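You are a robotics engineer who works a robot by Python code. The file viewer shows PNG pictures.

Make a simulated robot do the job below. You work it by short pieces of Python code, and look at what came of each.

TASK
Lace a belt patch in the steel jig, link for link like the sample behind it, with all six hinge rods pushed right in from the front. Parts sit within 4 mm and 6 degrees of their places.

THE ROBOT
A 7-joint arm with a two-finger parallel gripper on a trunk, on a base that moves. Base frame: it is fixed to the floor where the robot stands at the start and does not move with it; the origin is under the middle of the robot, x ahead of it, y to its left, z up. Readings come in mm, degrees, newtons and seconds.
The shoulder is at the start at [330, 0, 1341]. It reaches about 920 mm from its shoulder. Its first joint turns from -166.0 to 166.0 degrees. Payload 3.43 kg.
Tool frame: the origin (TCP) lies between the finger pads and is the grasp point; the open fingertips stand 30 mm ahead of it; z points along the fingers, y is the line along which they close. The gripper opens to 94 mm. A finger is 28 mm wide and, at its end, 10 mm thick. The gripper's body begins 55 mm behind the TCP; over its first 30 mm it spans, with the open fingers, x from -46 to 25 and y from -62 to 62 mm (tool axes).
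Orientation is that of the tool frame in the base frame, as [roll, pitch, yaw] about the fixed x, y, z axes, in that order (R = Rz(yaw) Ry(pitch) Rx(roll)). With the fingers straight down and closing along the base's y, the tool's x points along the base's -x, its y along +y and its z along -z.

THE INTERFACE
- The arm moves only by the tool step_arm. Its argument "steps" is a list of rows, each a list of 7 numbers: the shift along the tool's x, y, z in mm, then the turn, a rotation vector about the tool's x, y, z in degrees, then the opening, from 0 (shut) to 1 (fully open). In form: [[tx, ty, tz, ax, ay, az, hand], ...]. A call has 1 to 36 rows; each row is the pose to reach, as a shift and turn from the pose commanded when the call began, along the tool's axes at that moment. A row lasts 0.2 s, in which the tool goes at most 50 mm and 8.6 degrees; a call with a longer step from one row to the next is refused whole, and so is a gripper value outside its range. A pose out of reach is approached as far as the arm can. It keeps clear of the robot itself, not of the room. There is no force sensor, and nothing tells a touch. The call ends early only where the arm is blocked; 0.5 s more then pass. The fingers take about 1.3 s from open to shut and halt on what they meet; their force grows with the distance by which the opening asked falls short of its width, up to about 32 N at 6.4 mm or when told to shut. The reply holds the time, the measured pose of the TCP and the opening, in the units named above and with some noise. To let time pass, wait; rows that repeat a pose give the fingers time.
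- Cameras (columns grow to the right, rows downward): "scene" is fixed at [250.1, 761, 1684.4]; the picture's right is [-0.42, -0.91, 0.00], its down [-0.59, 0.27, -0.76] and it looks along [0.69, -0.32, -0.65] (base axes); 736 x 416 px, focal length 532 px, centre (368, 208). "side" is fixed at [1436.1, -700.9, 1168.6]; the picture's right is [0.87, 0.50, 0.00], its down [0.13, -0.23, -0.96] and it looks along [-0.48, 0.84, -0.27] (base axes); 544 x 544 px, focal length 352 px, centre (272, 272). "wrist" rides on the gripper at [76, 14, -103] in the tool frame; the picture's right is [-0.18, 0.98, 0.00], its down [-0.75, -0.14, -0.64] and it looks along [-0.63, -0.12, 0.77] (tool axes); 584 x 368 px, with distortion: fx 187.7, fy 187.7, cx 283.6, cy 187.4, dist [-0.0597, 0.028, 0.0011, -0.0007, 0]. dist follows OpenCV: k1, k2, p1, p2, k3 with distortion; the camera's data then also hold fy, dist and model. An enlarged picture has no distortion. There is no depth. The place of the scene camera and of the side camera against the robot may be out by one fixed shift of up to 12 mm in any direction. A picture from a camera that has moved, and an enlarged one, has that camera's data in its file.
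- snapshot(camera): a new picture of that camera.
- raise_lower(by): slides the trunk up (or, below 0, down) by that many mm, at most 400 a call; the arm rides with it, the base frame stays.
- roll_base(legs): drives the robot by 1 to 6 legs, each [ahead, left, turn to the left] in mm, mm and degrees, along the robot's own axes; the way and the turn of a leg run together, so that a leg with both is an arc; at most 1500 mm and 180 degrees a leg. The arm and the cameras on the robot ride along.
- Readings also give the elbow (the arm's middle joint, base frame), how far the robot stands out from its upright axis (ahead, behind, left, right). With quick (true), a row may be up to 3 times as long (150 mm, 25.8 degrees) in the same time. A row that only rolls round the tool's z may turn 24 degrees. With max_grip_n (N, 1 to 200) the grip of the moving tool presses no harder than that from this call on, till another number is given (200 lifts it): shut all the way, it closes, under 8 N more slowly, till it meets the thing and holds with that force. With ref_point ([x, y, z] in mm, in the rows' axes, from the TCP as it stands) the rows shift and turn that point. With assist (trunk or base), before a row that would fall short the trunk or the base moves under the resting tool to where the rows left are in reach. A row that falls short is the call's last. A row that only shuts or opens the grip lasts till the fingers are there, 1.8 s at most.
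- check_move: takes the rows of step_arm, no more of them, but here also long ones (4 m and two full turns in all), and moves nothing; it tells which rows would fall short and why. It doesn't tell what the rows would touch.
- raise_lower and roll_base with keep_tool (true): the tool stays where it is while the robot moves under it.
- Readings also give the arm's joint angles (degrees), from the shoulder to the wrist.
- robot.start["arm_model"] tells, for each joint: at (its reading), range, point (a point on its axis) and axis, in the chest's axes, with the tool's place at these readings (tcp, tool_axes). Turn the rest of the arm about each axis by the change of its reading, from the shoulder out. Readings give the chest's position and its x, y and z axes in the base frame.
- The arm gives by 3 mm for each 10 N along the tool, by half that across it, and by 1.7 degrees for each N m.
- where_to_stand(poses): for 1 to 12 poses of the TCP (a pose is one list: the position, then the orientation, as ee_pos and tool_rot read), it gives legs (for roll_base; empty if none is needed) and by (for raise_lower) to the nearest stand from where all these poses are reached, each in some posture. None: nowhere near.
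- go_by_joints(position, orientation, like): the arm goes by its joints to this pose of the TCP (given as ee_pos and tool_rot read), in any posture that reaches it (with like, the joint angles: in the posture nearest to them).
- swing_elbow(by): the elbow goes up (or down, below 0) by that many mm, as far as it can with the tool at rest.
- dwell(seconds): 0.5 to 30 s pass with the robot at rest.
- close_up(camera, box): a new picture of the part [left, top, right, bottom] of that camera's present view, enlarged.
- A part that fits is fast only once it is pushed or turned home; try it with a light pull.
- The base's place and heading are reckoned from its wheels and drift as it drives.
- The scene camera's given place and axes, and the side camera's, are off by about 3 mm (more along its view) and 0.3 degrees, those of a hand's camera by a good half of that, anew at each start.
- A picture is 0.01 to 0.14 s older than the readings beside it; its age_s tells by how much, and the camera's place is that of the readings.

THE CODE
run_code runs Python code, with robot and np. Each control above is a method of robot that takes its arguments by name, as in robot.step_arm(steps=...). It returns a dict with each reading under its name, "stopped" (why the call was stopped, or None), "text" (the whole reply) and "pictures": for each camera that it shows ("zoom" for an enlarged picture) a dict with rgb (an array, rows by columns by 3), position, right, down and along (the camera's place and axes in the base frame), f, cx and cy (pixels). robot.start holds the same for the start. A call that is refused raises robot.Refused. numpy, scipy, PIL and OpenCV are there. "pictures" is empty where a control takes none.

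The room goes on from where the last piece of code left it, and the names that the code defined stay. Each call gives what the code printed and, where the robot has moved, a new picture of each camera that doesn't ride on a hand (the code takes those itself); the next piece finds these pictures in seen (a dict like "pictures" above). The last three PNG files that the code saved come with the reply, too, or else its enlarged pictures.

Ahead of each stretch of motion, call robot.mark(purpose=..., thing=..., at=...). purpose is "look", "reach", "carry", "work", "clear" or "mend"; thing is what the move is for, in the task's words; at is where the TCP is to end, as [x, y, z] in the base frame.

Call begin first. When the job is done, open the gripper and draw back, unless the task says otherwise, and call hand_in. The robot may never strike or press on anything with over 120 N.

Request:
begin()

```text
The code runs in /workdir/runs/start0.
time: 0.0
ee_pos: [645.6, -260.5, 1122.7]
tool_rot: [180.0, 0.0, 179.9]
grip_width: 93.9
joint angles: [-15.5, 78.2, 82.4, 110.2, -81.4, -101.1, -93.1]
elbow: [693.6, 61.6, 1269.7]
trunk travel left (down, up): [-536.0, 74.0]
robot x, y, heading: [3.1, -0.8, -0.1]
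stands out: [780.0, 450.0, 290.0, 322.0]
chest position: [330.5, 0.3, 1340.8]
chest axes: [[1.0, 0.0, -0.0002], [0.0, 1.0, 0.0], [0.0002, 0.0, 1.0]]
at 0 s; pictures: scene, side
```

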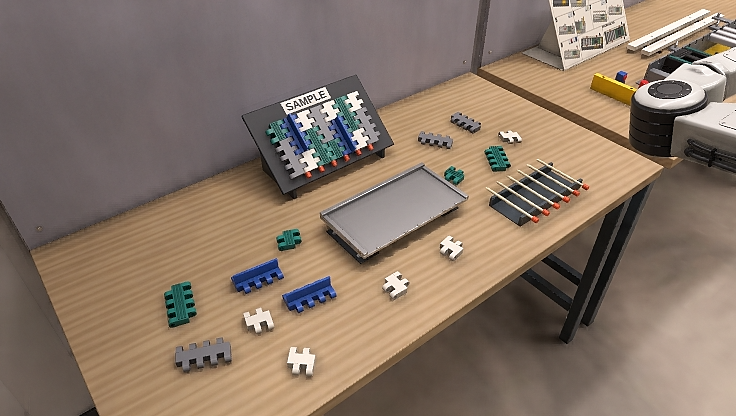

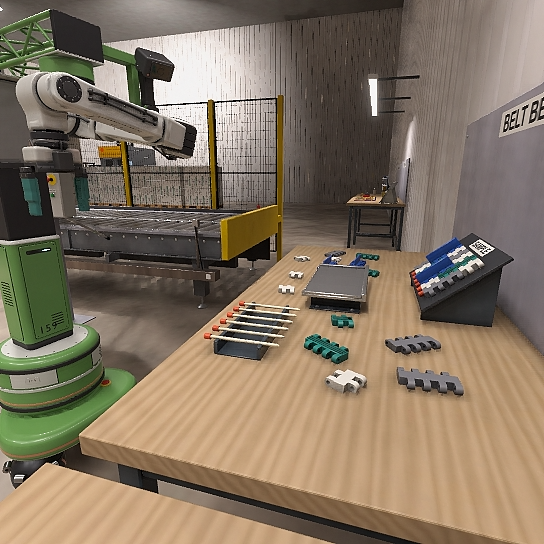

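```python
import numpy as np, cv2
from PIL import Image
print(robot.start.keys())
for k,v in robot.start.items():
    if k not in('pictures','text'): print(k,v)
for k,p in robot.start['pictures'].items():
    print(k,{a:(b if a!='rgb' else b.shape) for a,b in p.items()})
r=robot.close_up(camera='scene',box=[245,70,405,200])
z1=r['pictures']['zoom']; print({a:(b if a!='rgb' else b.shape) for a,b in z1.items()})
r=robot.close_up(camera='scene',box=[310,150,480,275]); z2=r['pictures']['zoom']
r=robot.close_up(camera='side',box=[400,225,520,335]); z3=r['pictures']['zoom']
```

```text
dict_keys(['stopped', 'text', 'time', 'ee_pos', 'tool_rot', 'grip_width', 'joint angles', 'elbow', 'trunk travel left (down, up)', 'robot x, y, heading', 'stands out', 'chest position', 'chest axes', 'pictures', 'arm_model'])
stopped None
time 0.0
ee_pos [645.6, -260.5, 1122.7]
tool_rot [180.0, 0.0, 179.9]
grip_width 93.9
joint angles [-15.5, 78.2, 82.4, 110.2, -81.4, -101.1, -93.1]
elbow [693.6, 61.6, 1269.7]
trunk travel left (down, up) [-536.0, 74.0]
robot x, y, heading [3.1, -0.8, -0.1]
stands out [780.0, 450.0, 290.0, 322.0]
chest position [330.5, 0.3, 1340.8]
chest axes [[1.0, 0.0, -0.0002], [0.0, 1.0, 0.0], [0.0002, 0.0, 1.0]]
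arm_model {'at': [-15.54, 78.25, 82.42, 110.21, -81.42, -101.05, -93.07], 'range': [[-164.0, 164.0], [-66.0, 124.0], [-147.0, 147.0], [2.0, 147.0], [-164.0, 164.0], [-115.0, 115.0], [-172.0, 172.0]], 'point': [[-0.3, 0.0, 100.3], [-0.3, 0.0, 0.3], [104.7, 29.2, -22.4], [360.6, 61.7, -70.3], [392.1, -44.5, -55.7], [315.8, -260.3, -12.8], [315.8, -260.3, -82.8]], 'axis': [[0.0002, 0.0, -1.0], [0.2679, -0.9634, 0.0001], [0.9433, 0.2623, -0.2034], [-0.1589, -0.1812, -0.9705], [-0.0524, -0.9801, 0.1916], [-0.9986, 0.0534, -0.0001], [0.0001, 0.0001, -1.0]], 'slides': [False, False, False, False, False, False, False], 'tcp': [315.9, -260.3, -217.8], 'tool_axes': [[-1.0, -0.0001, -0.0001], [-0.0001, 1.0, 0.0001], [0.0001, 0.0001, -1.0]]}
scene {'position': array([ 250.1,  761. , 1684.4]), 'right': array([-0.4154, -0.9096,  0.    ]), 'down': array([-0.5903,  0.2696, -0.7608]), 'along': array([ 0.6921, -0.316 , -0.649 ]), 'f': 531.6, 'cx': 368.0, 'cy': 208.0, 'age_s': 0.047, 'rgb': (416, 736, 3)}
wrist {'position': array([ 570.4, -246.9, 1224.8]), 'right': array([1.854e-01, 9.826e-01, 5.000e-04]), 'down': array([ 0.7536, -0.1424,  0.6416]), 'along': array([ 0.6306, -0.1186, -0.767 ]), 'f': 187.7, 'cx': 283.6, 'cy': 187.4, 'fy': 187.7, 'dist': array([-0.0597,  0.028 ,  0.0011, -0.0007,  0.    ]), 'model': 'radial', 'age_s': 0.031, 'rgb': (368, 584, 3)}
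side {'position': array([1436.1, -700.9, 1168.6]), 'right': array([0.8675, 0.4974, 0.    ]), 'down': array([ 0.1332, -0.2322, -0.9635]), 'along': array([-0.4793,  0.8358, -0.2677]), 'f': 351.5, 'cx': 272.0, 'cy': 272.0, 'age_s': 0.051, 'rgb': (544, 544, 3)}
{'position': array([ 250.1,  761. , 1684.4]), 'right': array([-0.4154, -0.9096,  0.    ]), 'down': array([-0.5903,  0.2696, -0.7608]), 'along': array([ 0.6921, -0.316 , -0.649 ]), 'f': 1701.2, 'cx': 505.6, 'cy': 441.6, 'age_s': 0.047, 'rgb': (416, 736, 3)}
at 0 s; pictures: 002_zoom.png, 003_zoom.png, 004_zoom.png
```

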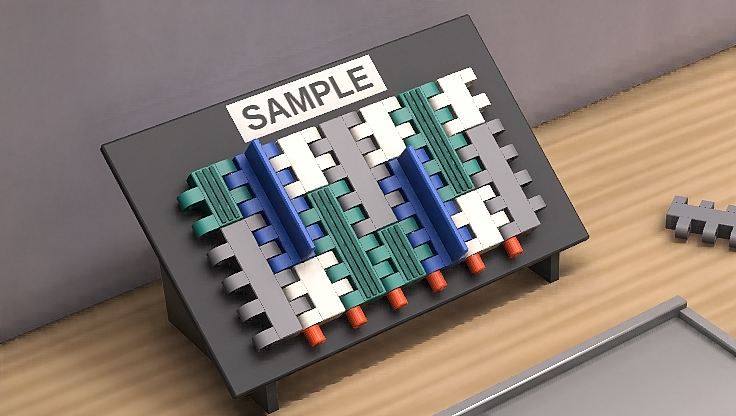

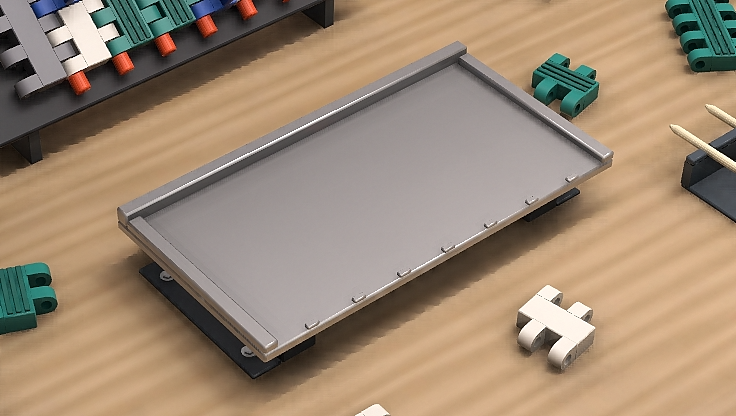

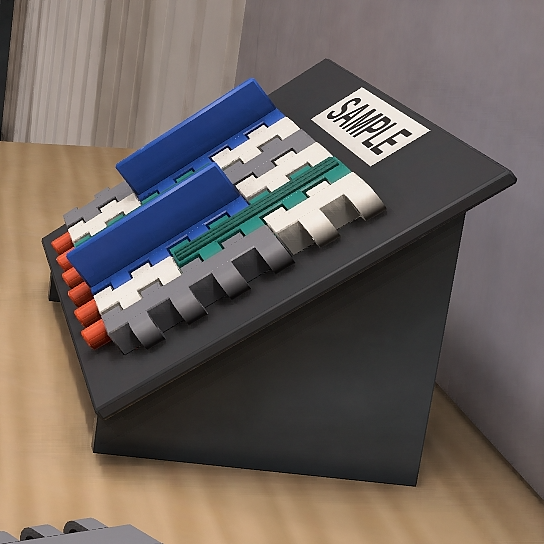

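```python
import os,pickle
Z={}
def zoom(name,cam,box):
    r=robot.close_up(camera=cam,box=box); p=r['pictures']['zoom']; Z[name]=p
    return p
def save(p,fn,s=1.0):
    im=p['rgb'] if isinstance(p,dict) else p
    if s!=1: im=cv2.resize(im,None,fx=s,fy=s,interpolation=cv2.INTER_CUBIC)
    Image.fromarray(im).save(fn)
def boxc(cam,u,v,k):
    W,H={'scene':(736,416),'side':(544,544),'wrist':(584,368)}[cam]
    return [u-W/k/2,v-H/k/2,u+W/k/2,v+H/k/2]
Z['s_sample']=z1;Z['s_jig']=z2;Z['d_sample']=z3
p=zoom('s_s1','scene',boxc('scene',303,148,6)); save(p,'a.png',2)
p=zoom('s_s2','scene',boxc('scene',345,128,6)); save(p,'b.png',2)
save(robot.start['pictures']['wrist'],'c.png',2)
```

```text
at 0 s; pictures: a.png, b.png, c.png
```

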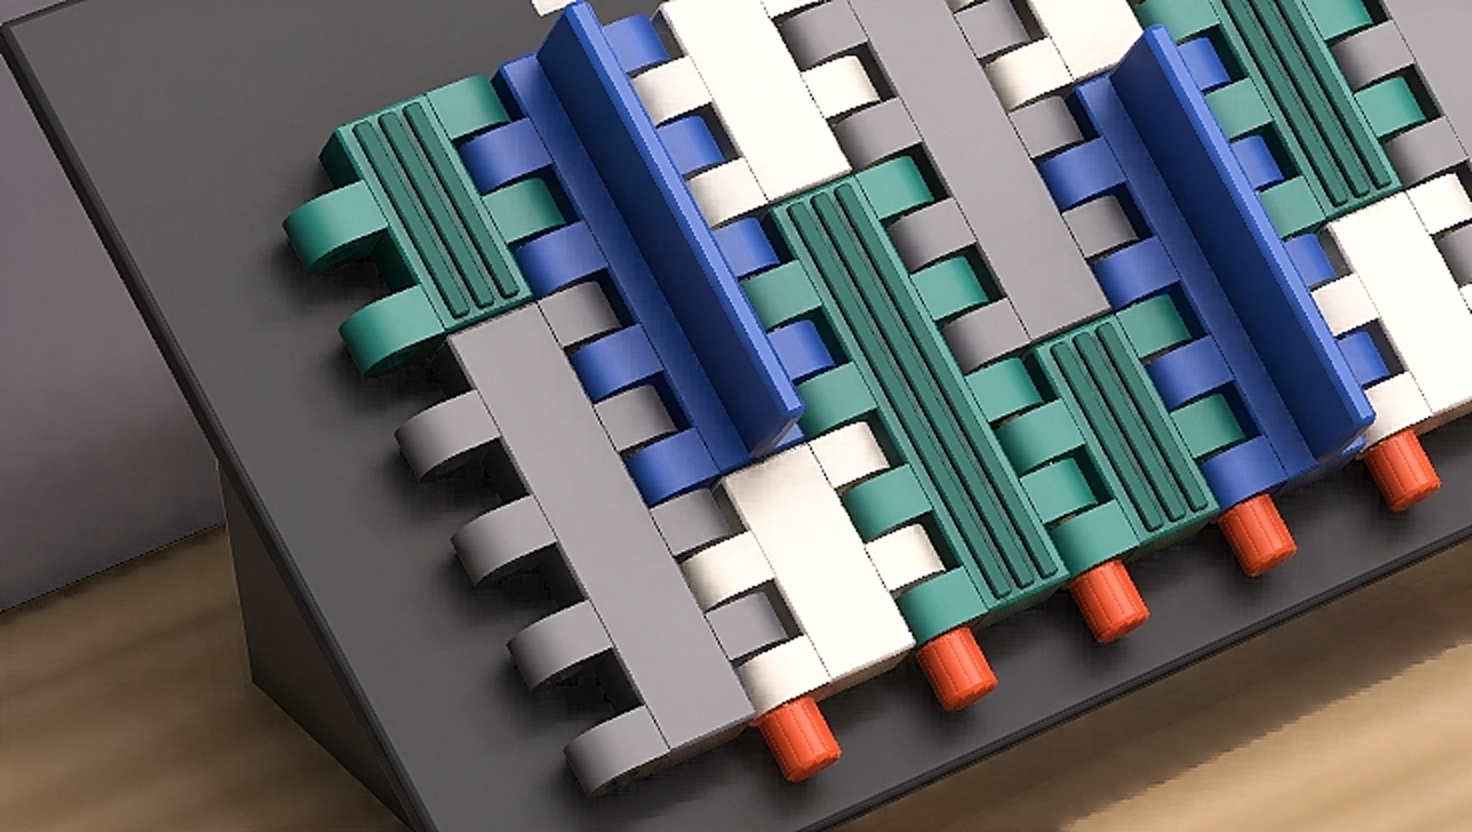

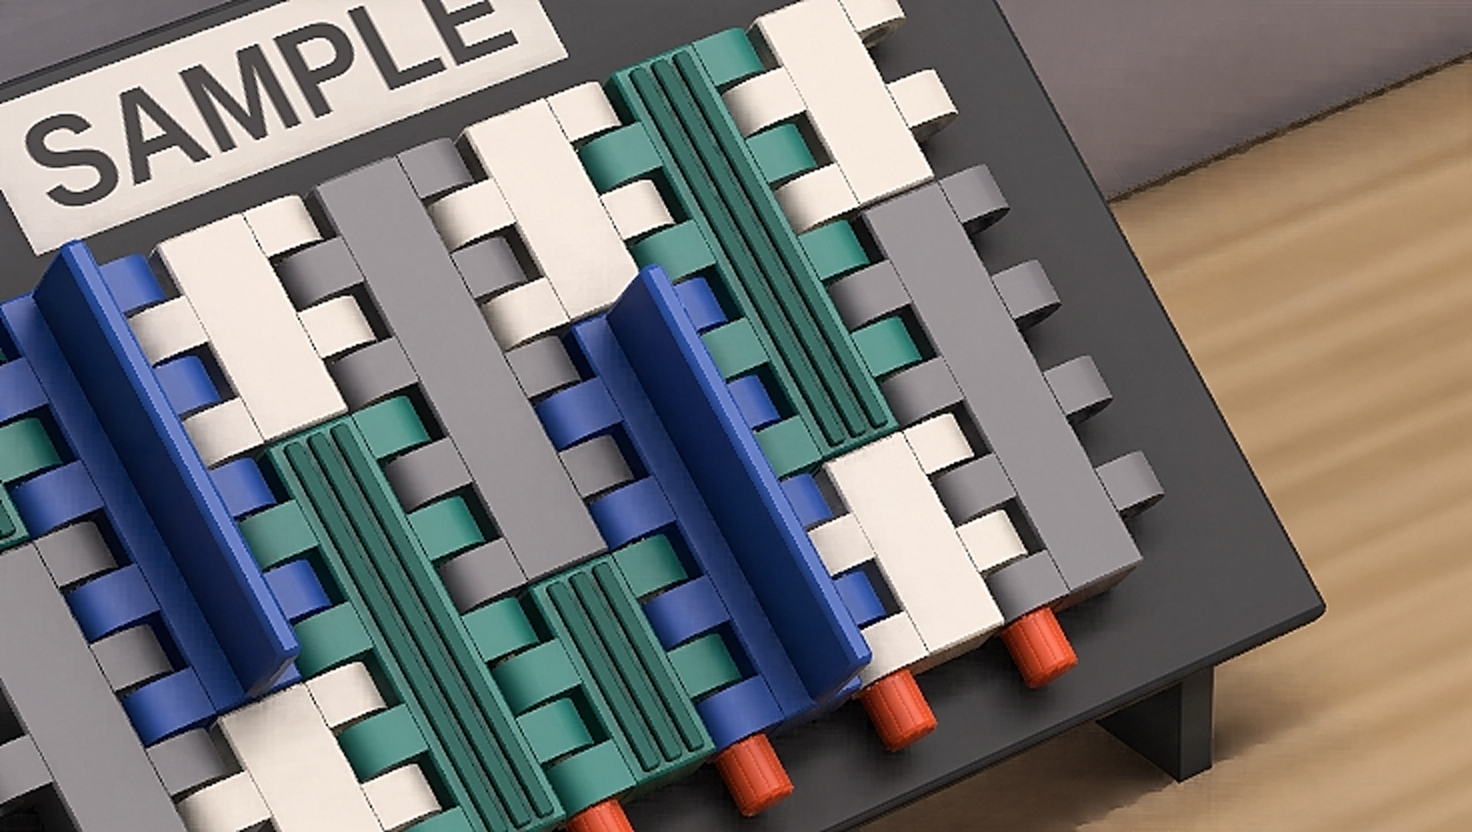

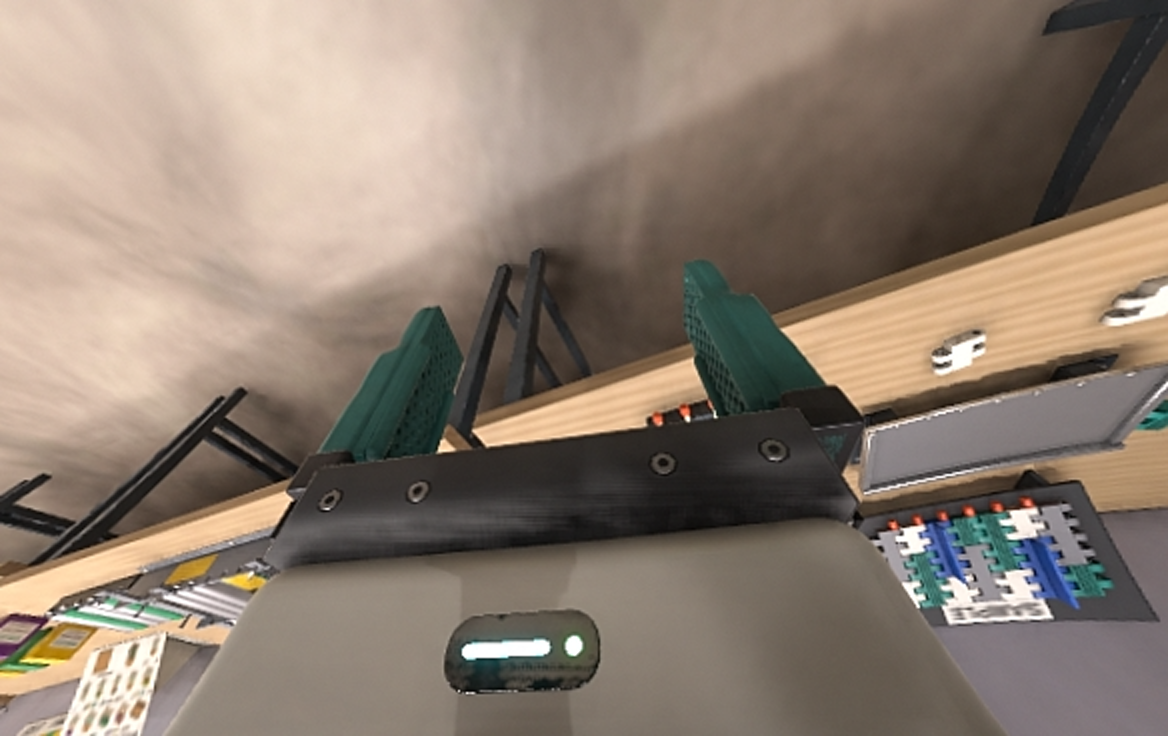

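```python
p=zoom('s_j1','scene',boxc('scene',362,228,6)); save(p,'a.png',2)
p=zoom('s_j2','scene',boxc('scene',425,195,6)); save(p,'b.png',2)
p=zoom('d_j','side',boxc('side',338,290,6)); save(p,'c.png',2)
```

```text
at 0 s; pictures: a.png, b.png, c.png
```

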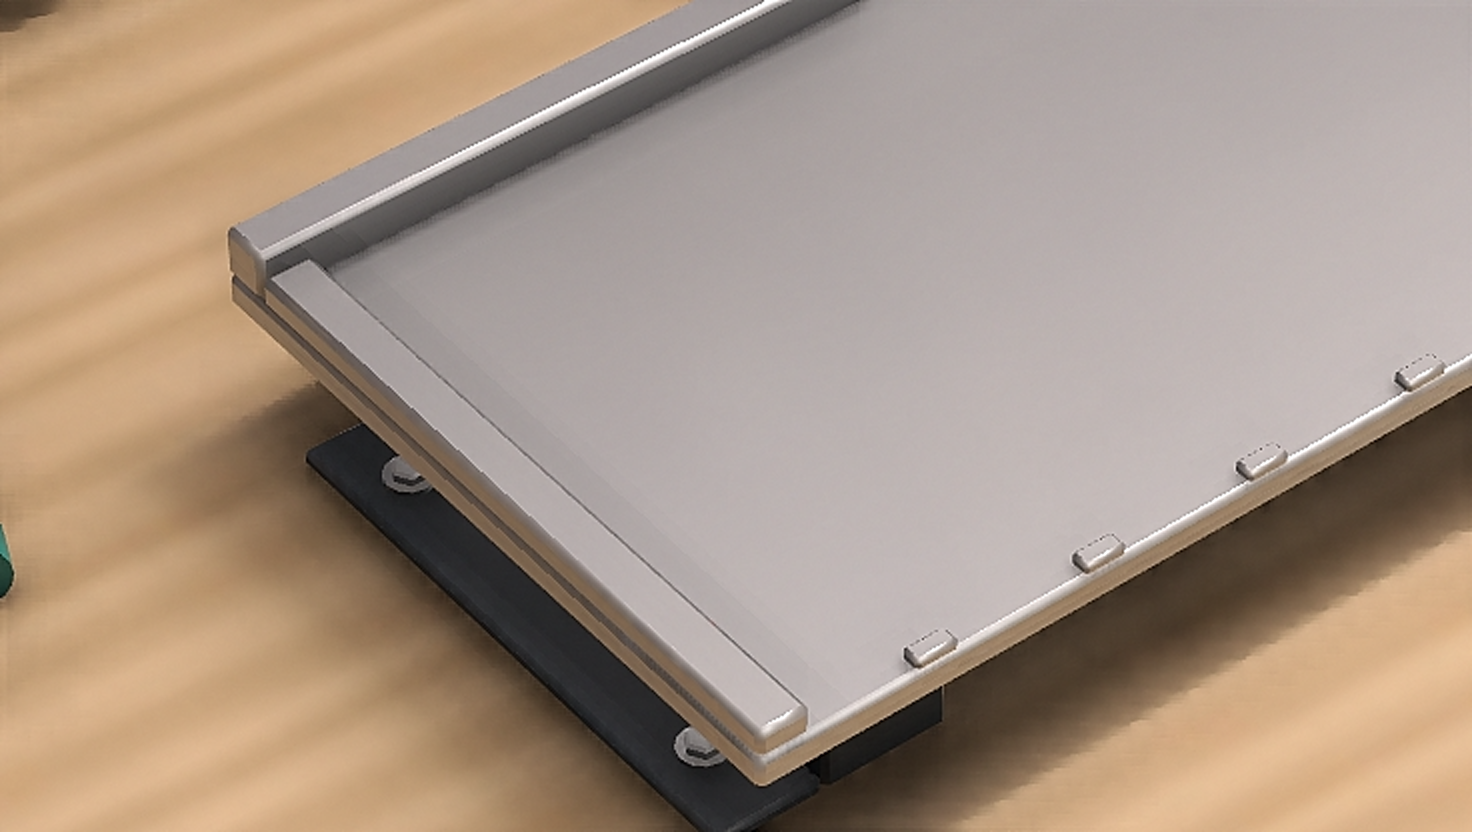

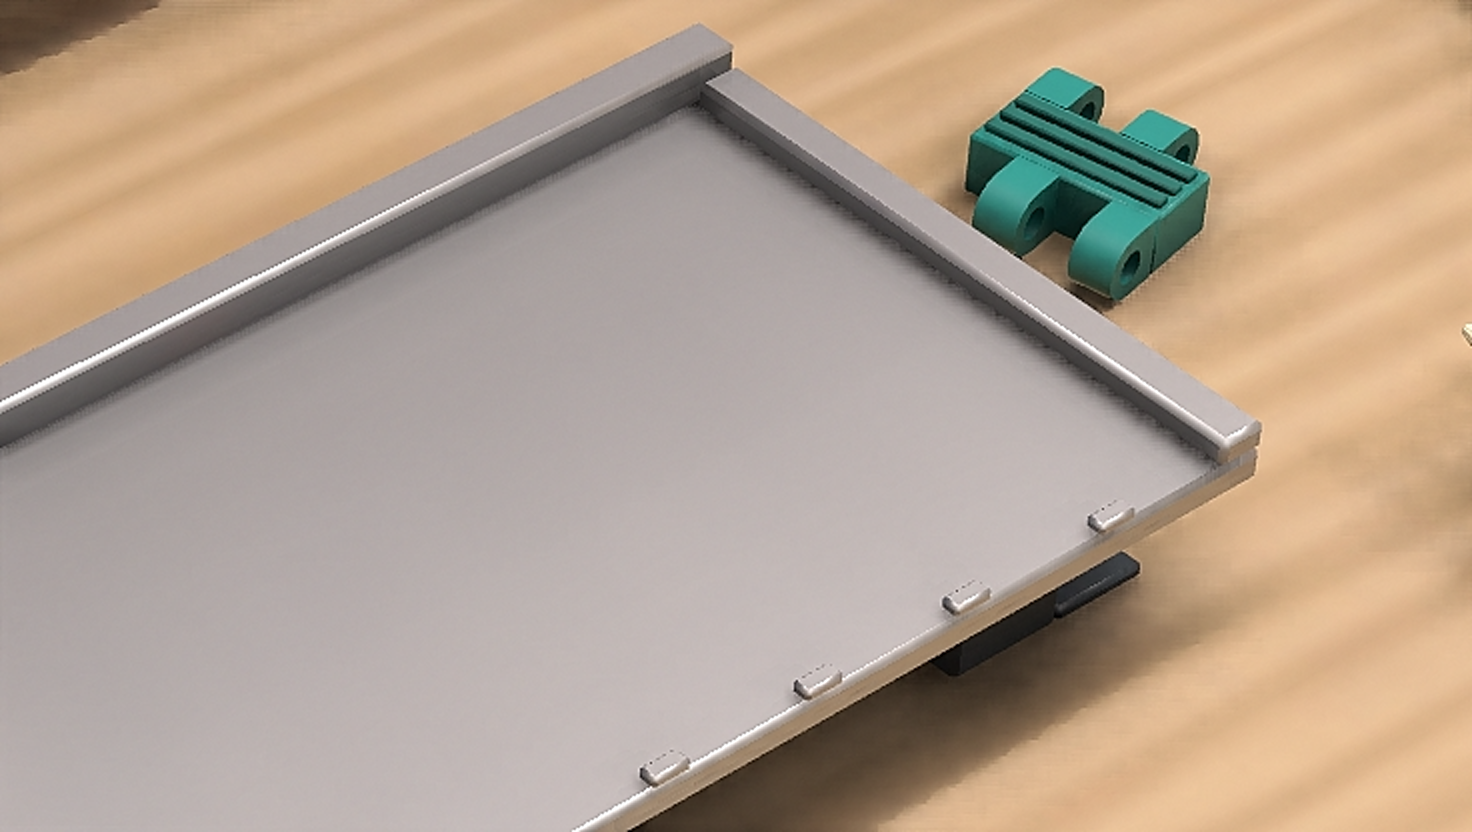

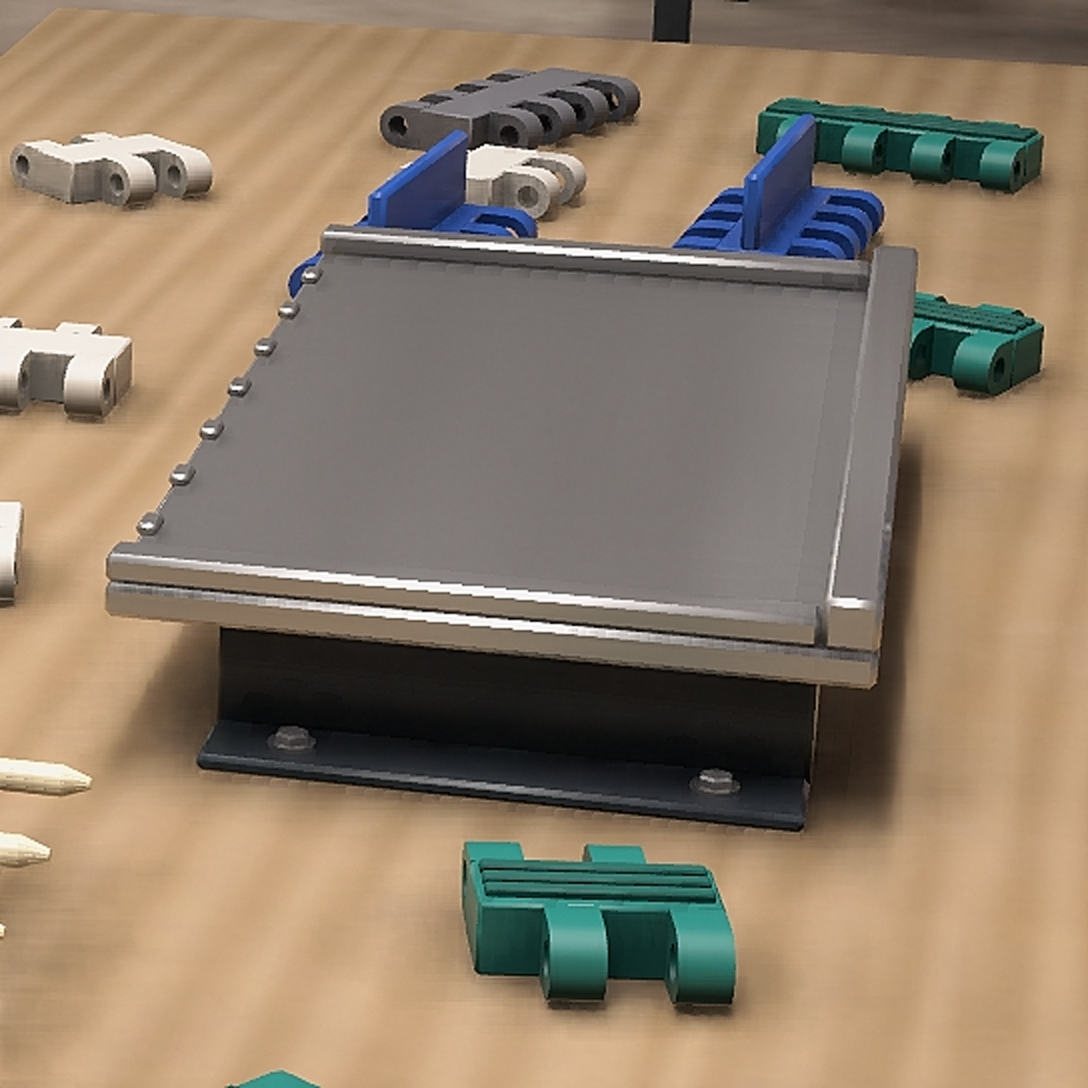

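```python
p=zoom('s_rods','scene',boxc('scene',538,192,6)); save(p,'a.png',2)
p=zoom('s_r','scene',boxc('scene',470,146,5.5)); save(p,'b.png',2)
p=zoom('d_rods','side',boxc('side',252,328,5.5)); save(p,'c.png',2)
```

```text
at 0 s; pictures: a.png, b.png, c.png
```

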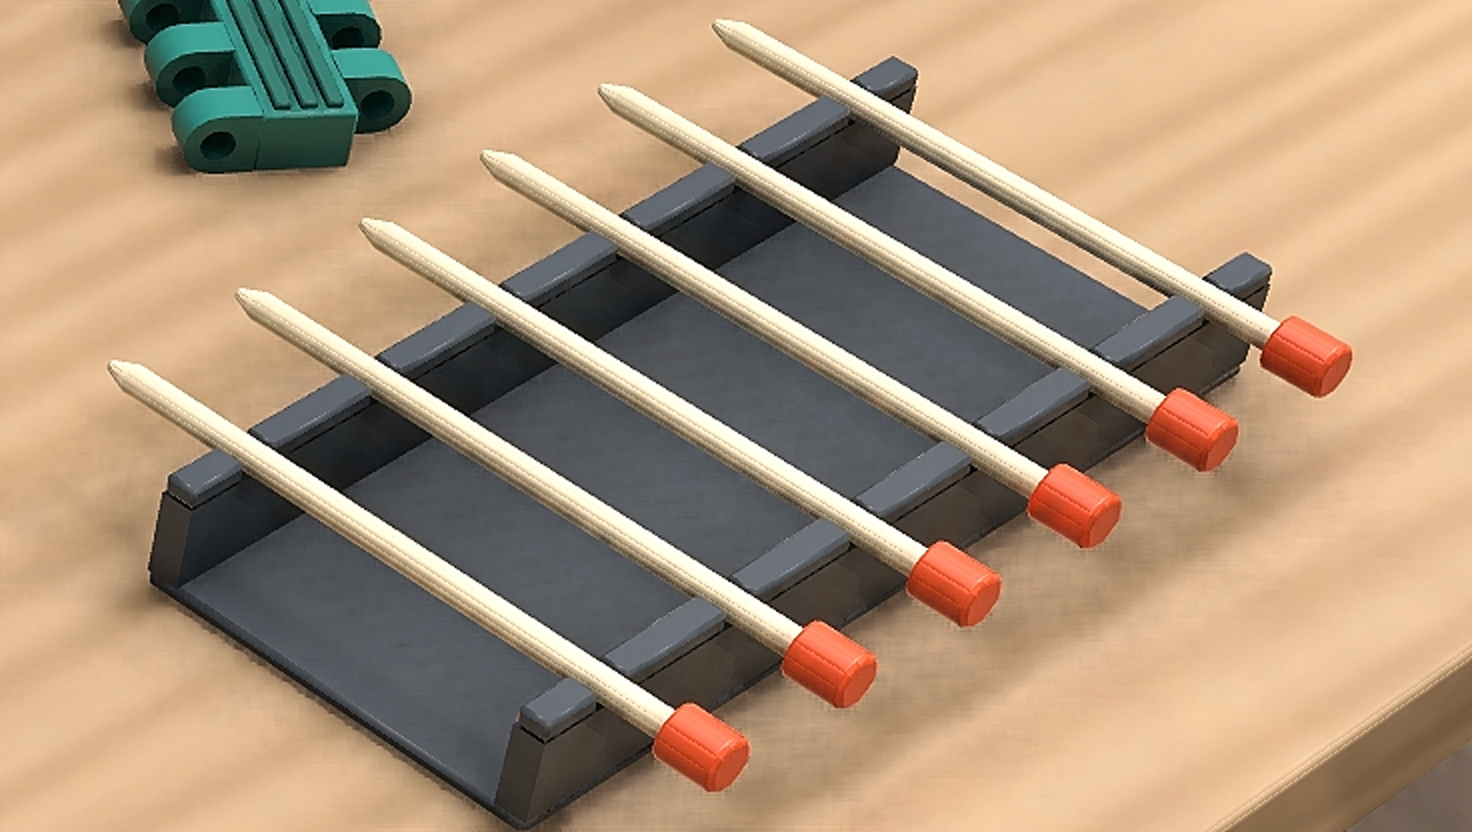

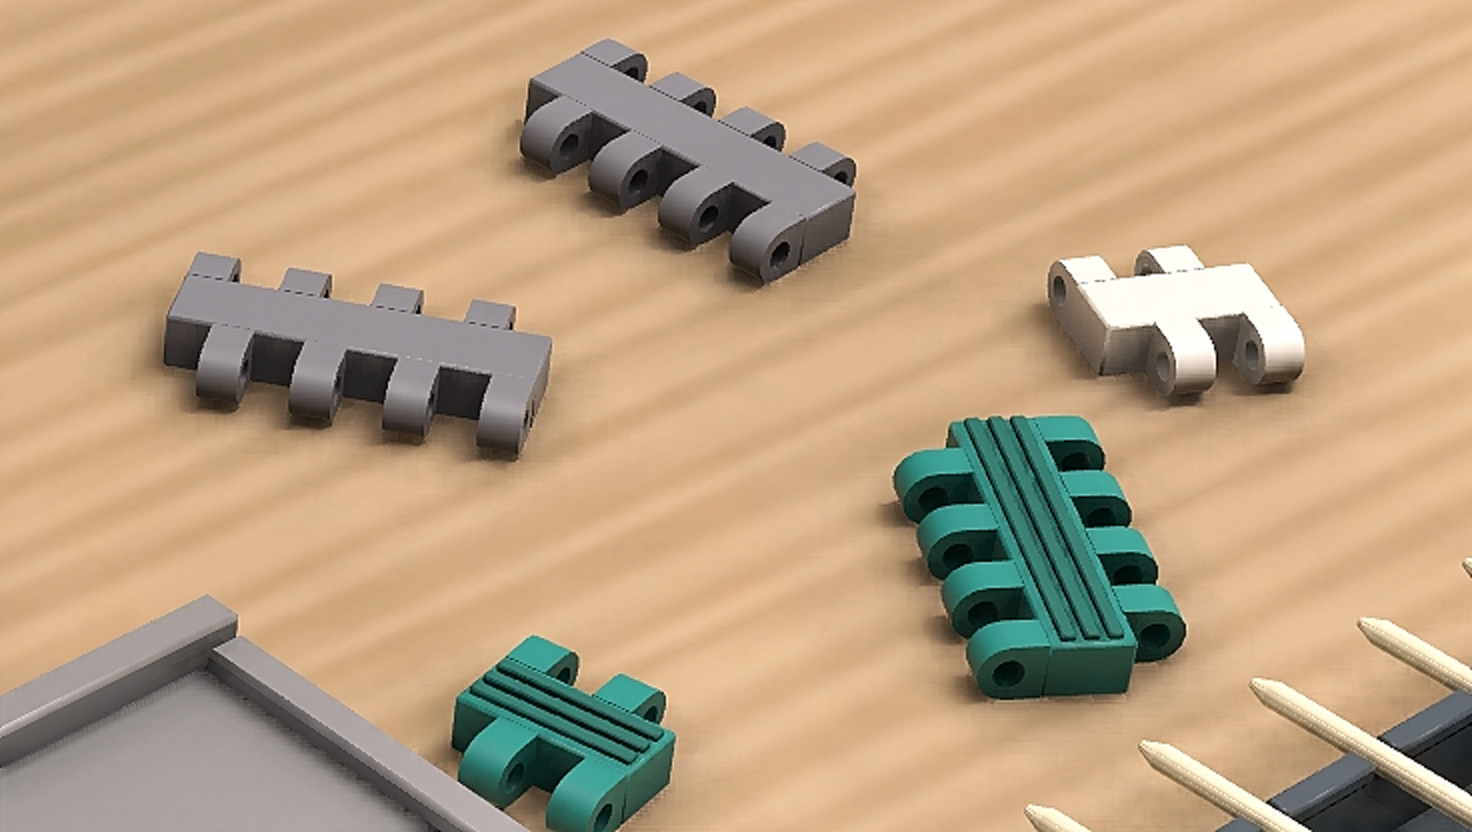

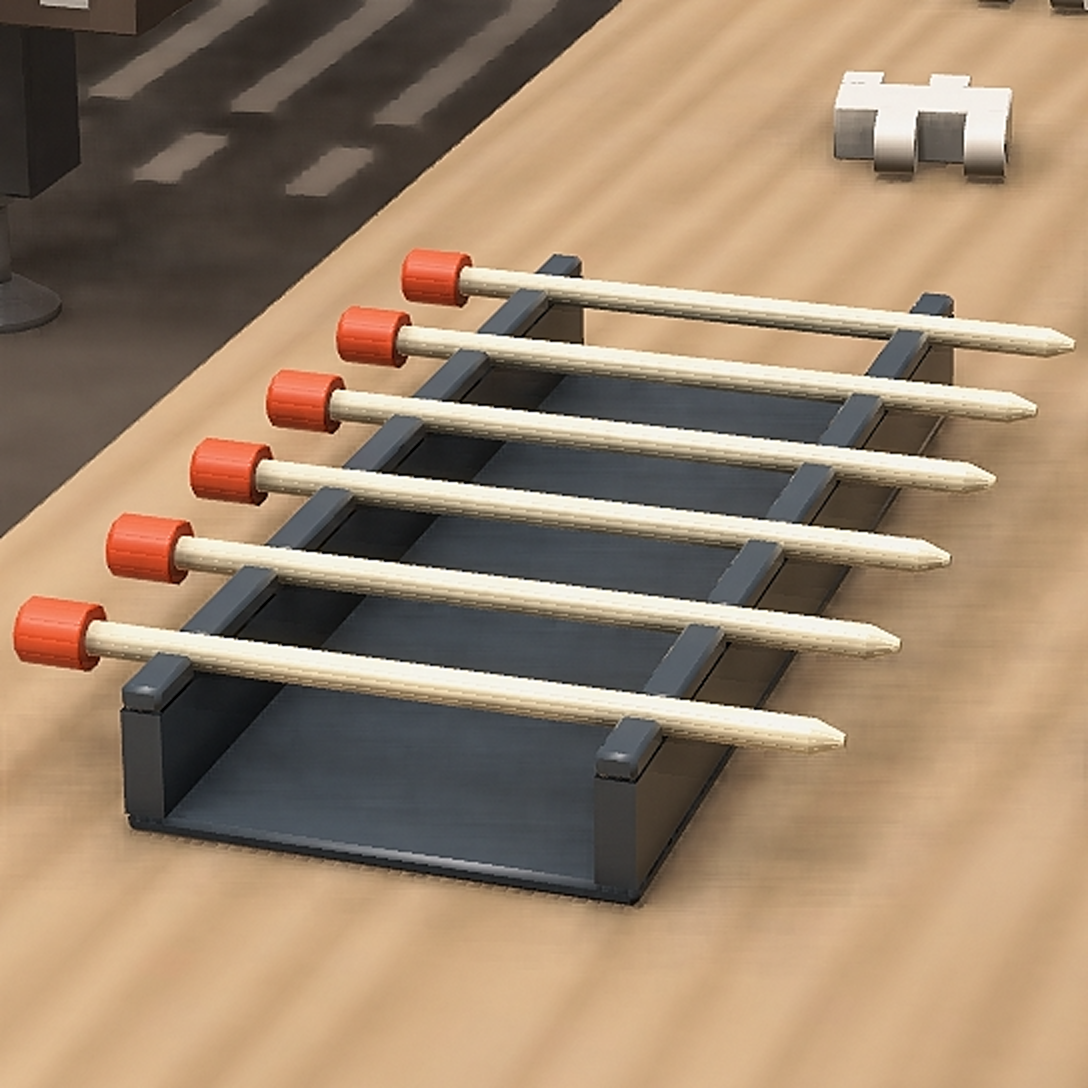

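```python
p=zoom('s_l1','scene',boxc('scene',284,285,6)); save(p,'a.png',2)
p=zoom('s_l2','scene',boxc('scene',240,328,4)); save(p,'b.png',2)
p=zoom('d_r','side',boxc('side',385,355,3.2)); save(p,'c.png',2)
```

```text
at 0 s; pictures: a.png, b.png, c.png
```

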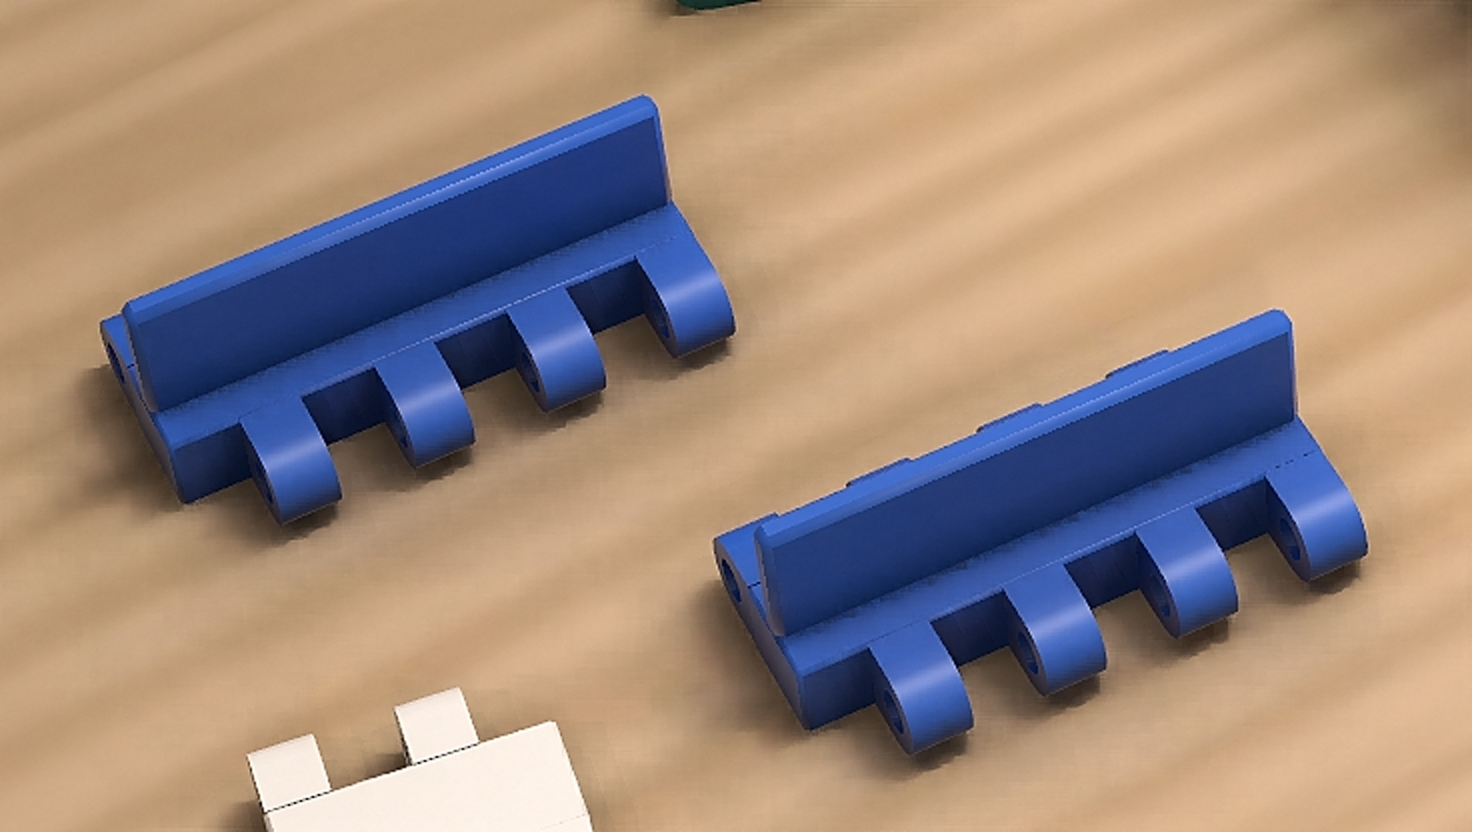

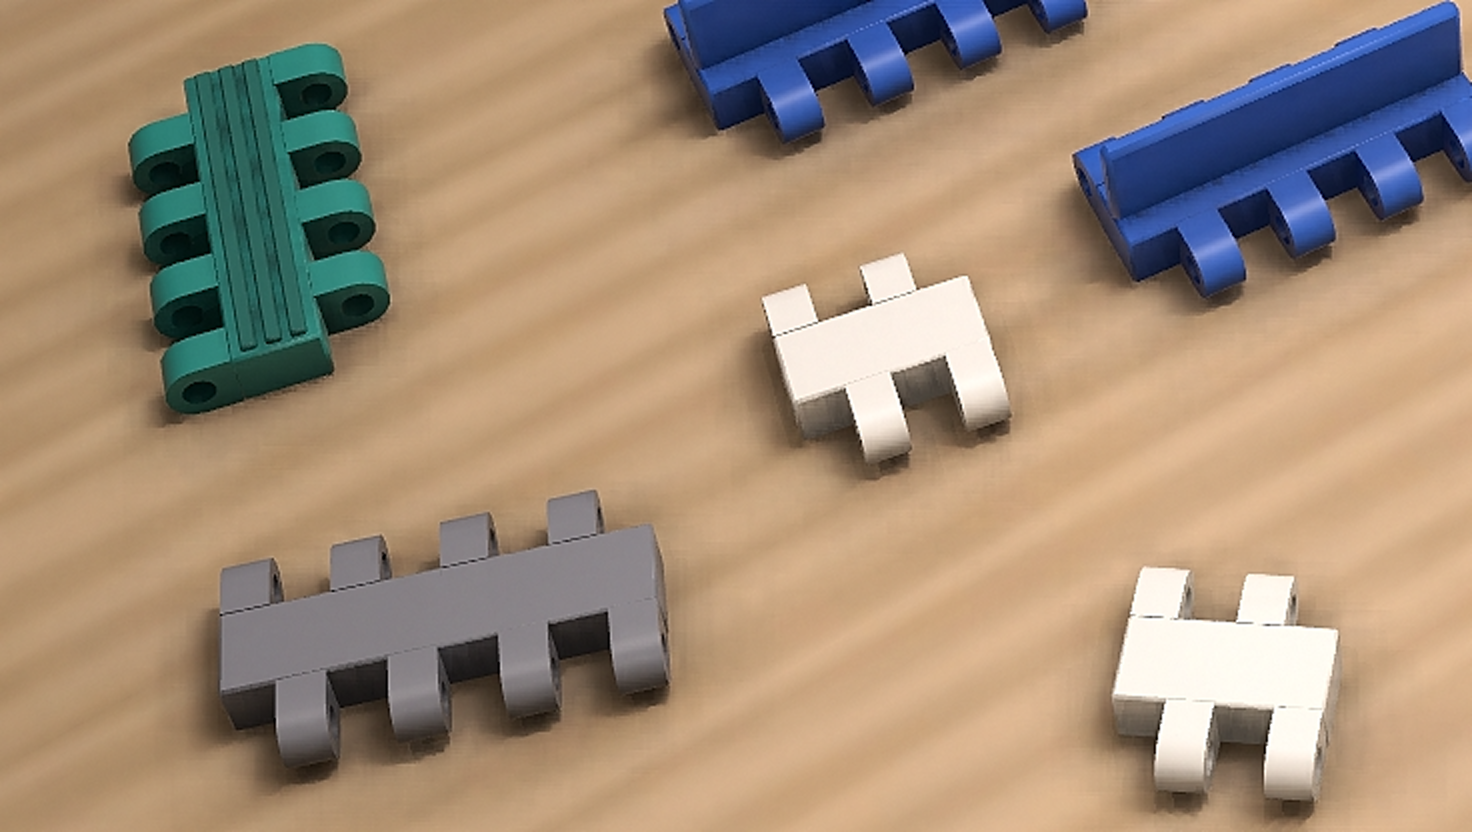

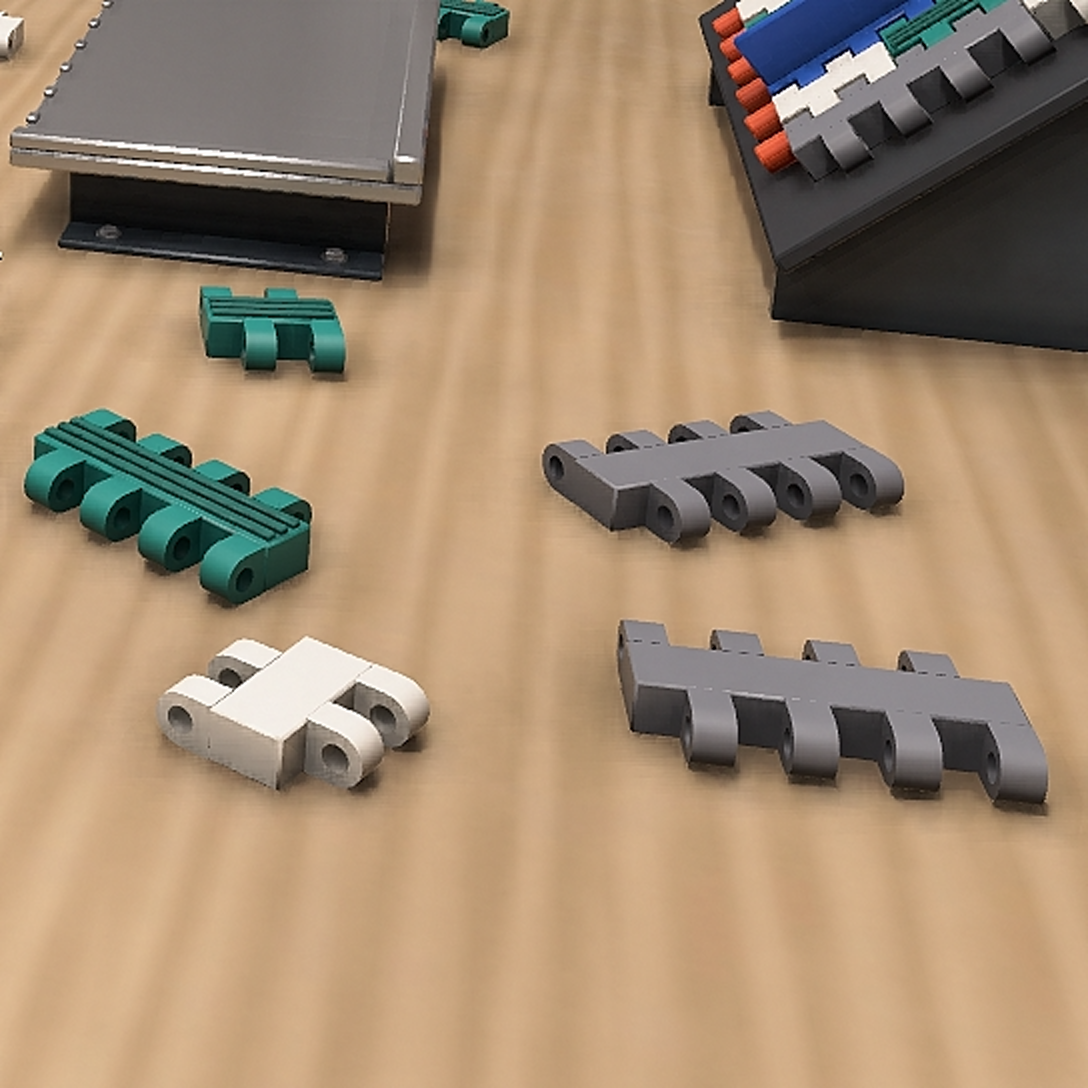

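```python
def ray(p,u,v,s=2):
    d=np.array(p['along'])+np.array(p['right'])*(u/s-p['cx'])/p['f']+np.array(p['down'])*(v/s-p['cy'])/p['f']
    return np.array(p['position'],float),d/np.linalg.norm(d)
def tri(*rays):
    A=np.zeros((3,3));b=np.zeros(3)
    for o,d in rays:
        M=np.eye(3)-np.outer(d,d);A+=M;b+=M@o
    x=np.linalg.solve(A,b)
    e=[np.linalg.norm(np.cross(x-o,d)) for o,d in rays]
    return x,max(e)
def onz(r,z):
    o,d=r; return o+d*(z-o[2])/d[2]
np.set_printoptions(precision=2,suppress=True,linewidth=160)
ns=[('s_j1',930,643),('s_j1',1099,548),('s_j1',1261,457),('s_j1',1419,369),('s_j2',818,678),('s_j2',966,594),('s_j2',1111,513)]
nd=[(310,271),(288,308),(264,345),(238,383),(210,427),(181,472),(149,521)]
for a,b in zip(ns,nd): print('nub',tri(ray(Z[a[0]],*a[1:]),ray(Z['d_j'],*b)))
for a,b in zip([(110,365),(237,293),(362,222),(483,154),(600,88),(714,24)],[(1075,344),(1037,409),(996,479),(950,558),(901,644),(846,740)]):
    print('tip',tri(ray(Z['s_rods'],*a),ray(Z['d_rods'],*b)))
for a,b in zip([(728,768),(857,684),(982,604),(1101,524),(1219,450),(1334,375)],[(405,277),(340,335),(270,400),(194,470),(110,547),(18,632)]):
    print('head',tri(ray(Z['s_rods'],*a),ray(Z['d_rods'],*b)))
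# gray link far: top corners
print(tri(ray(Z['s_r'],528,80),ray(Z['d_r'],1015,683)))
print(tri(ray(Z['s_r'],855,192),ray(Z['d_r'],634,682)))
print(tri(ray(Z['s_r'],850,238),ray(Z['d_r'],631,731)))
print(tri(ray(Z['s_r'],167,318),ray(Z['d_r'],826,421)))
print(tri(ray(Z['s_r'],552,338),ray(Z['d_r'],616,486)))
print('backwall',tri(ray(Z['s_j2'],699,24),ray(Z['d_j'],880,602)), tri(ray(Z['s_j1'],232,228),ray(Z['d_j'],917,250)))
print('front corner',tri(ray(Z['s_j2'],1260,424),ray(Z['d_j'],108,556)))
```

```text
nub (array([995.1 , 394.3 , 861.82]), np.float64(2.5816752396472196))
nub (array([1005.  ,  354.79,  861.5 ]), np.float64(2.5908690218072716))
nub (array([1014.42,  315.91,  861.63]), np.float64(2.5619119795593654))
nub (array([1023.58,  277.09,  862.05]), np.float64(2.4101881569901797))
nub (array([1033.22,  237.54,  861.96]), np.float64(2.4571883191495676))
nub (array([1042.79,  198.54,  862.22]), np.float64(2.4053576977855977))
nub (array([1052.23,  159.3 ,  862.37]), np.float64(2.330376111899616))
tip (array([1091.63,   45.27,  844.11]), np.float64(1.9461436575833904))
tip (array([1101.08,    6.26,  844.3 ]), np.float64(1.9735890882667015))
tip (array([1110.59,  -32.96,  844.76]), np.float64(1.8464414158710902))
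tip (array([1120.07,  -72.21,  844.82]), np.float64(1.8707564772322067))
tip (array([1129.61, -111.14,  844.95]), np.float64(1.7730284726089562))
tip (array([1139.11, -150.14,  844.98]), np.float64(1.7344968076713465))
head (array([934.57,   5.95, 843.22]), np.float64(1.866225240021251))
head (array([943.93, -33.23, 843.68]), np.float64(1.8340161774381123))
head (array([953.34, -72.4 , 843.7 ]), np.float64(1.7123812536084762))
head (array([ 963.12, -111.45,  844.01]), np.float64(1.8313784770204635))
head (array([ 972.19, -150.29,  844.  ]), np.float64(1.6832627671954108))
head (array([ 981.8 , -189.57,  844.28]), np.float64(1.547703480462526))
(array([1450.55,  -71.73,  832.01]), np.float64(2.4856494407980287))
(array([1361.46, -122.33,  832.16]), np.float64(3.0669579012485157))
(array([1361.87, -123.1 ,  817.37]), np.float64(2.679071620956647))
(array([1386.15,   78.87,  831.03]), np.float64(2.6348180454849257))
(array([1334.06,   -8.44,  832.24]), np.float64(2.5463205593365115))
backwall (array([1222.36,  160.49,  871.92]), np.float64(2.2895330631076516)) (array([1147.19,  472.95,  870.29]), np.float64(2.5563488201025155))
front corner (array([1059.98,  119.85,  866.49]), np.float64(2.1634857778249548))
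at 0 s; pictures: none, as the robot has not moved
```

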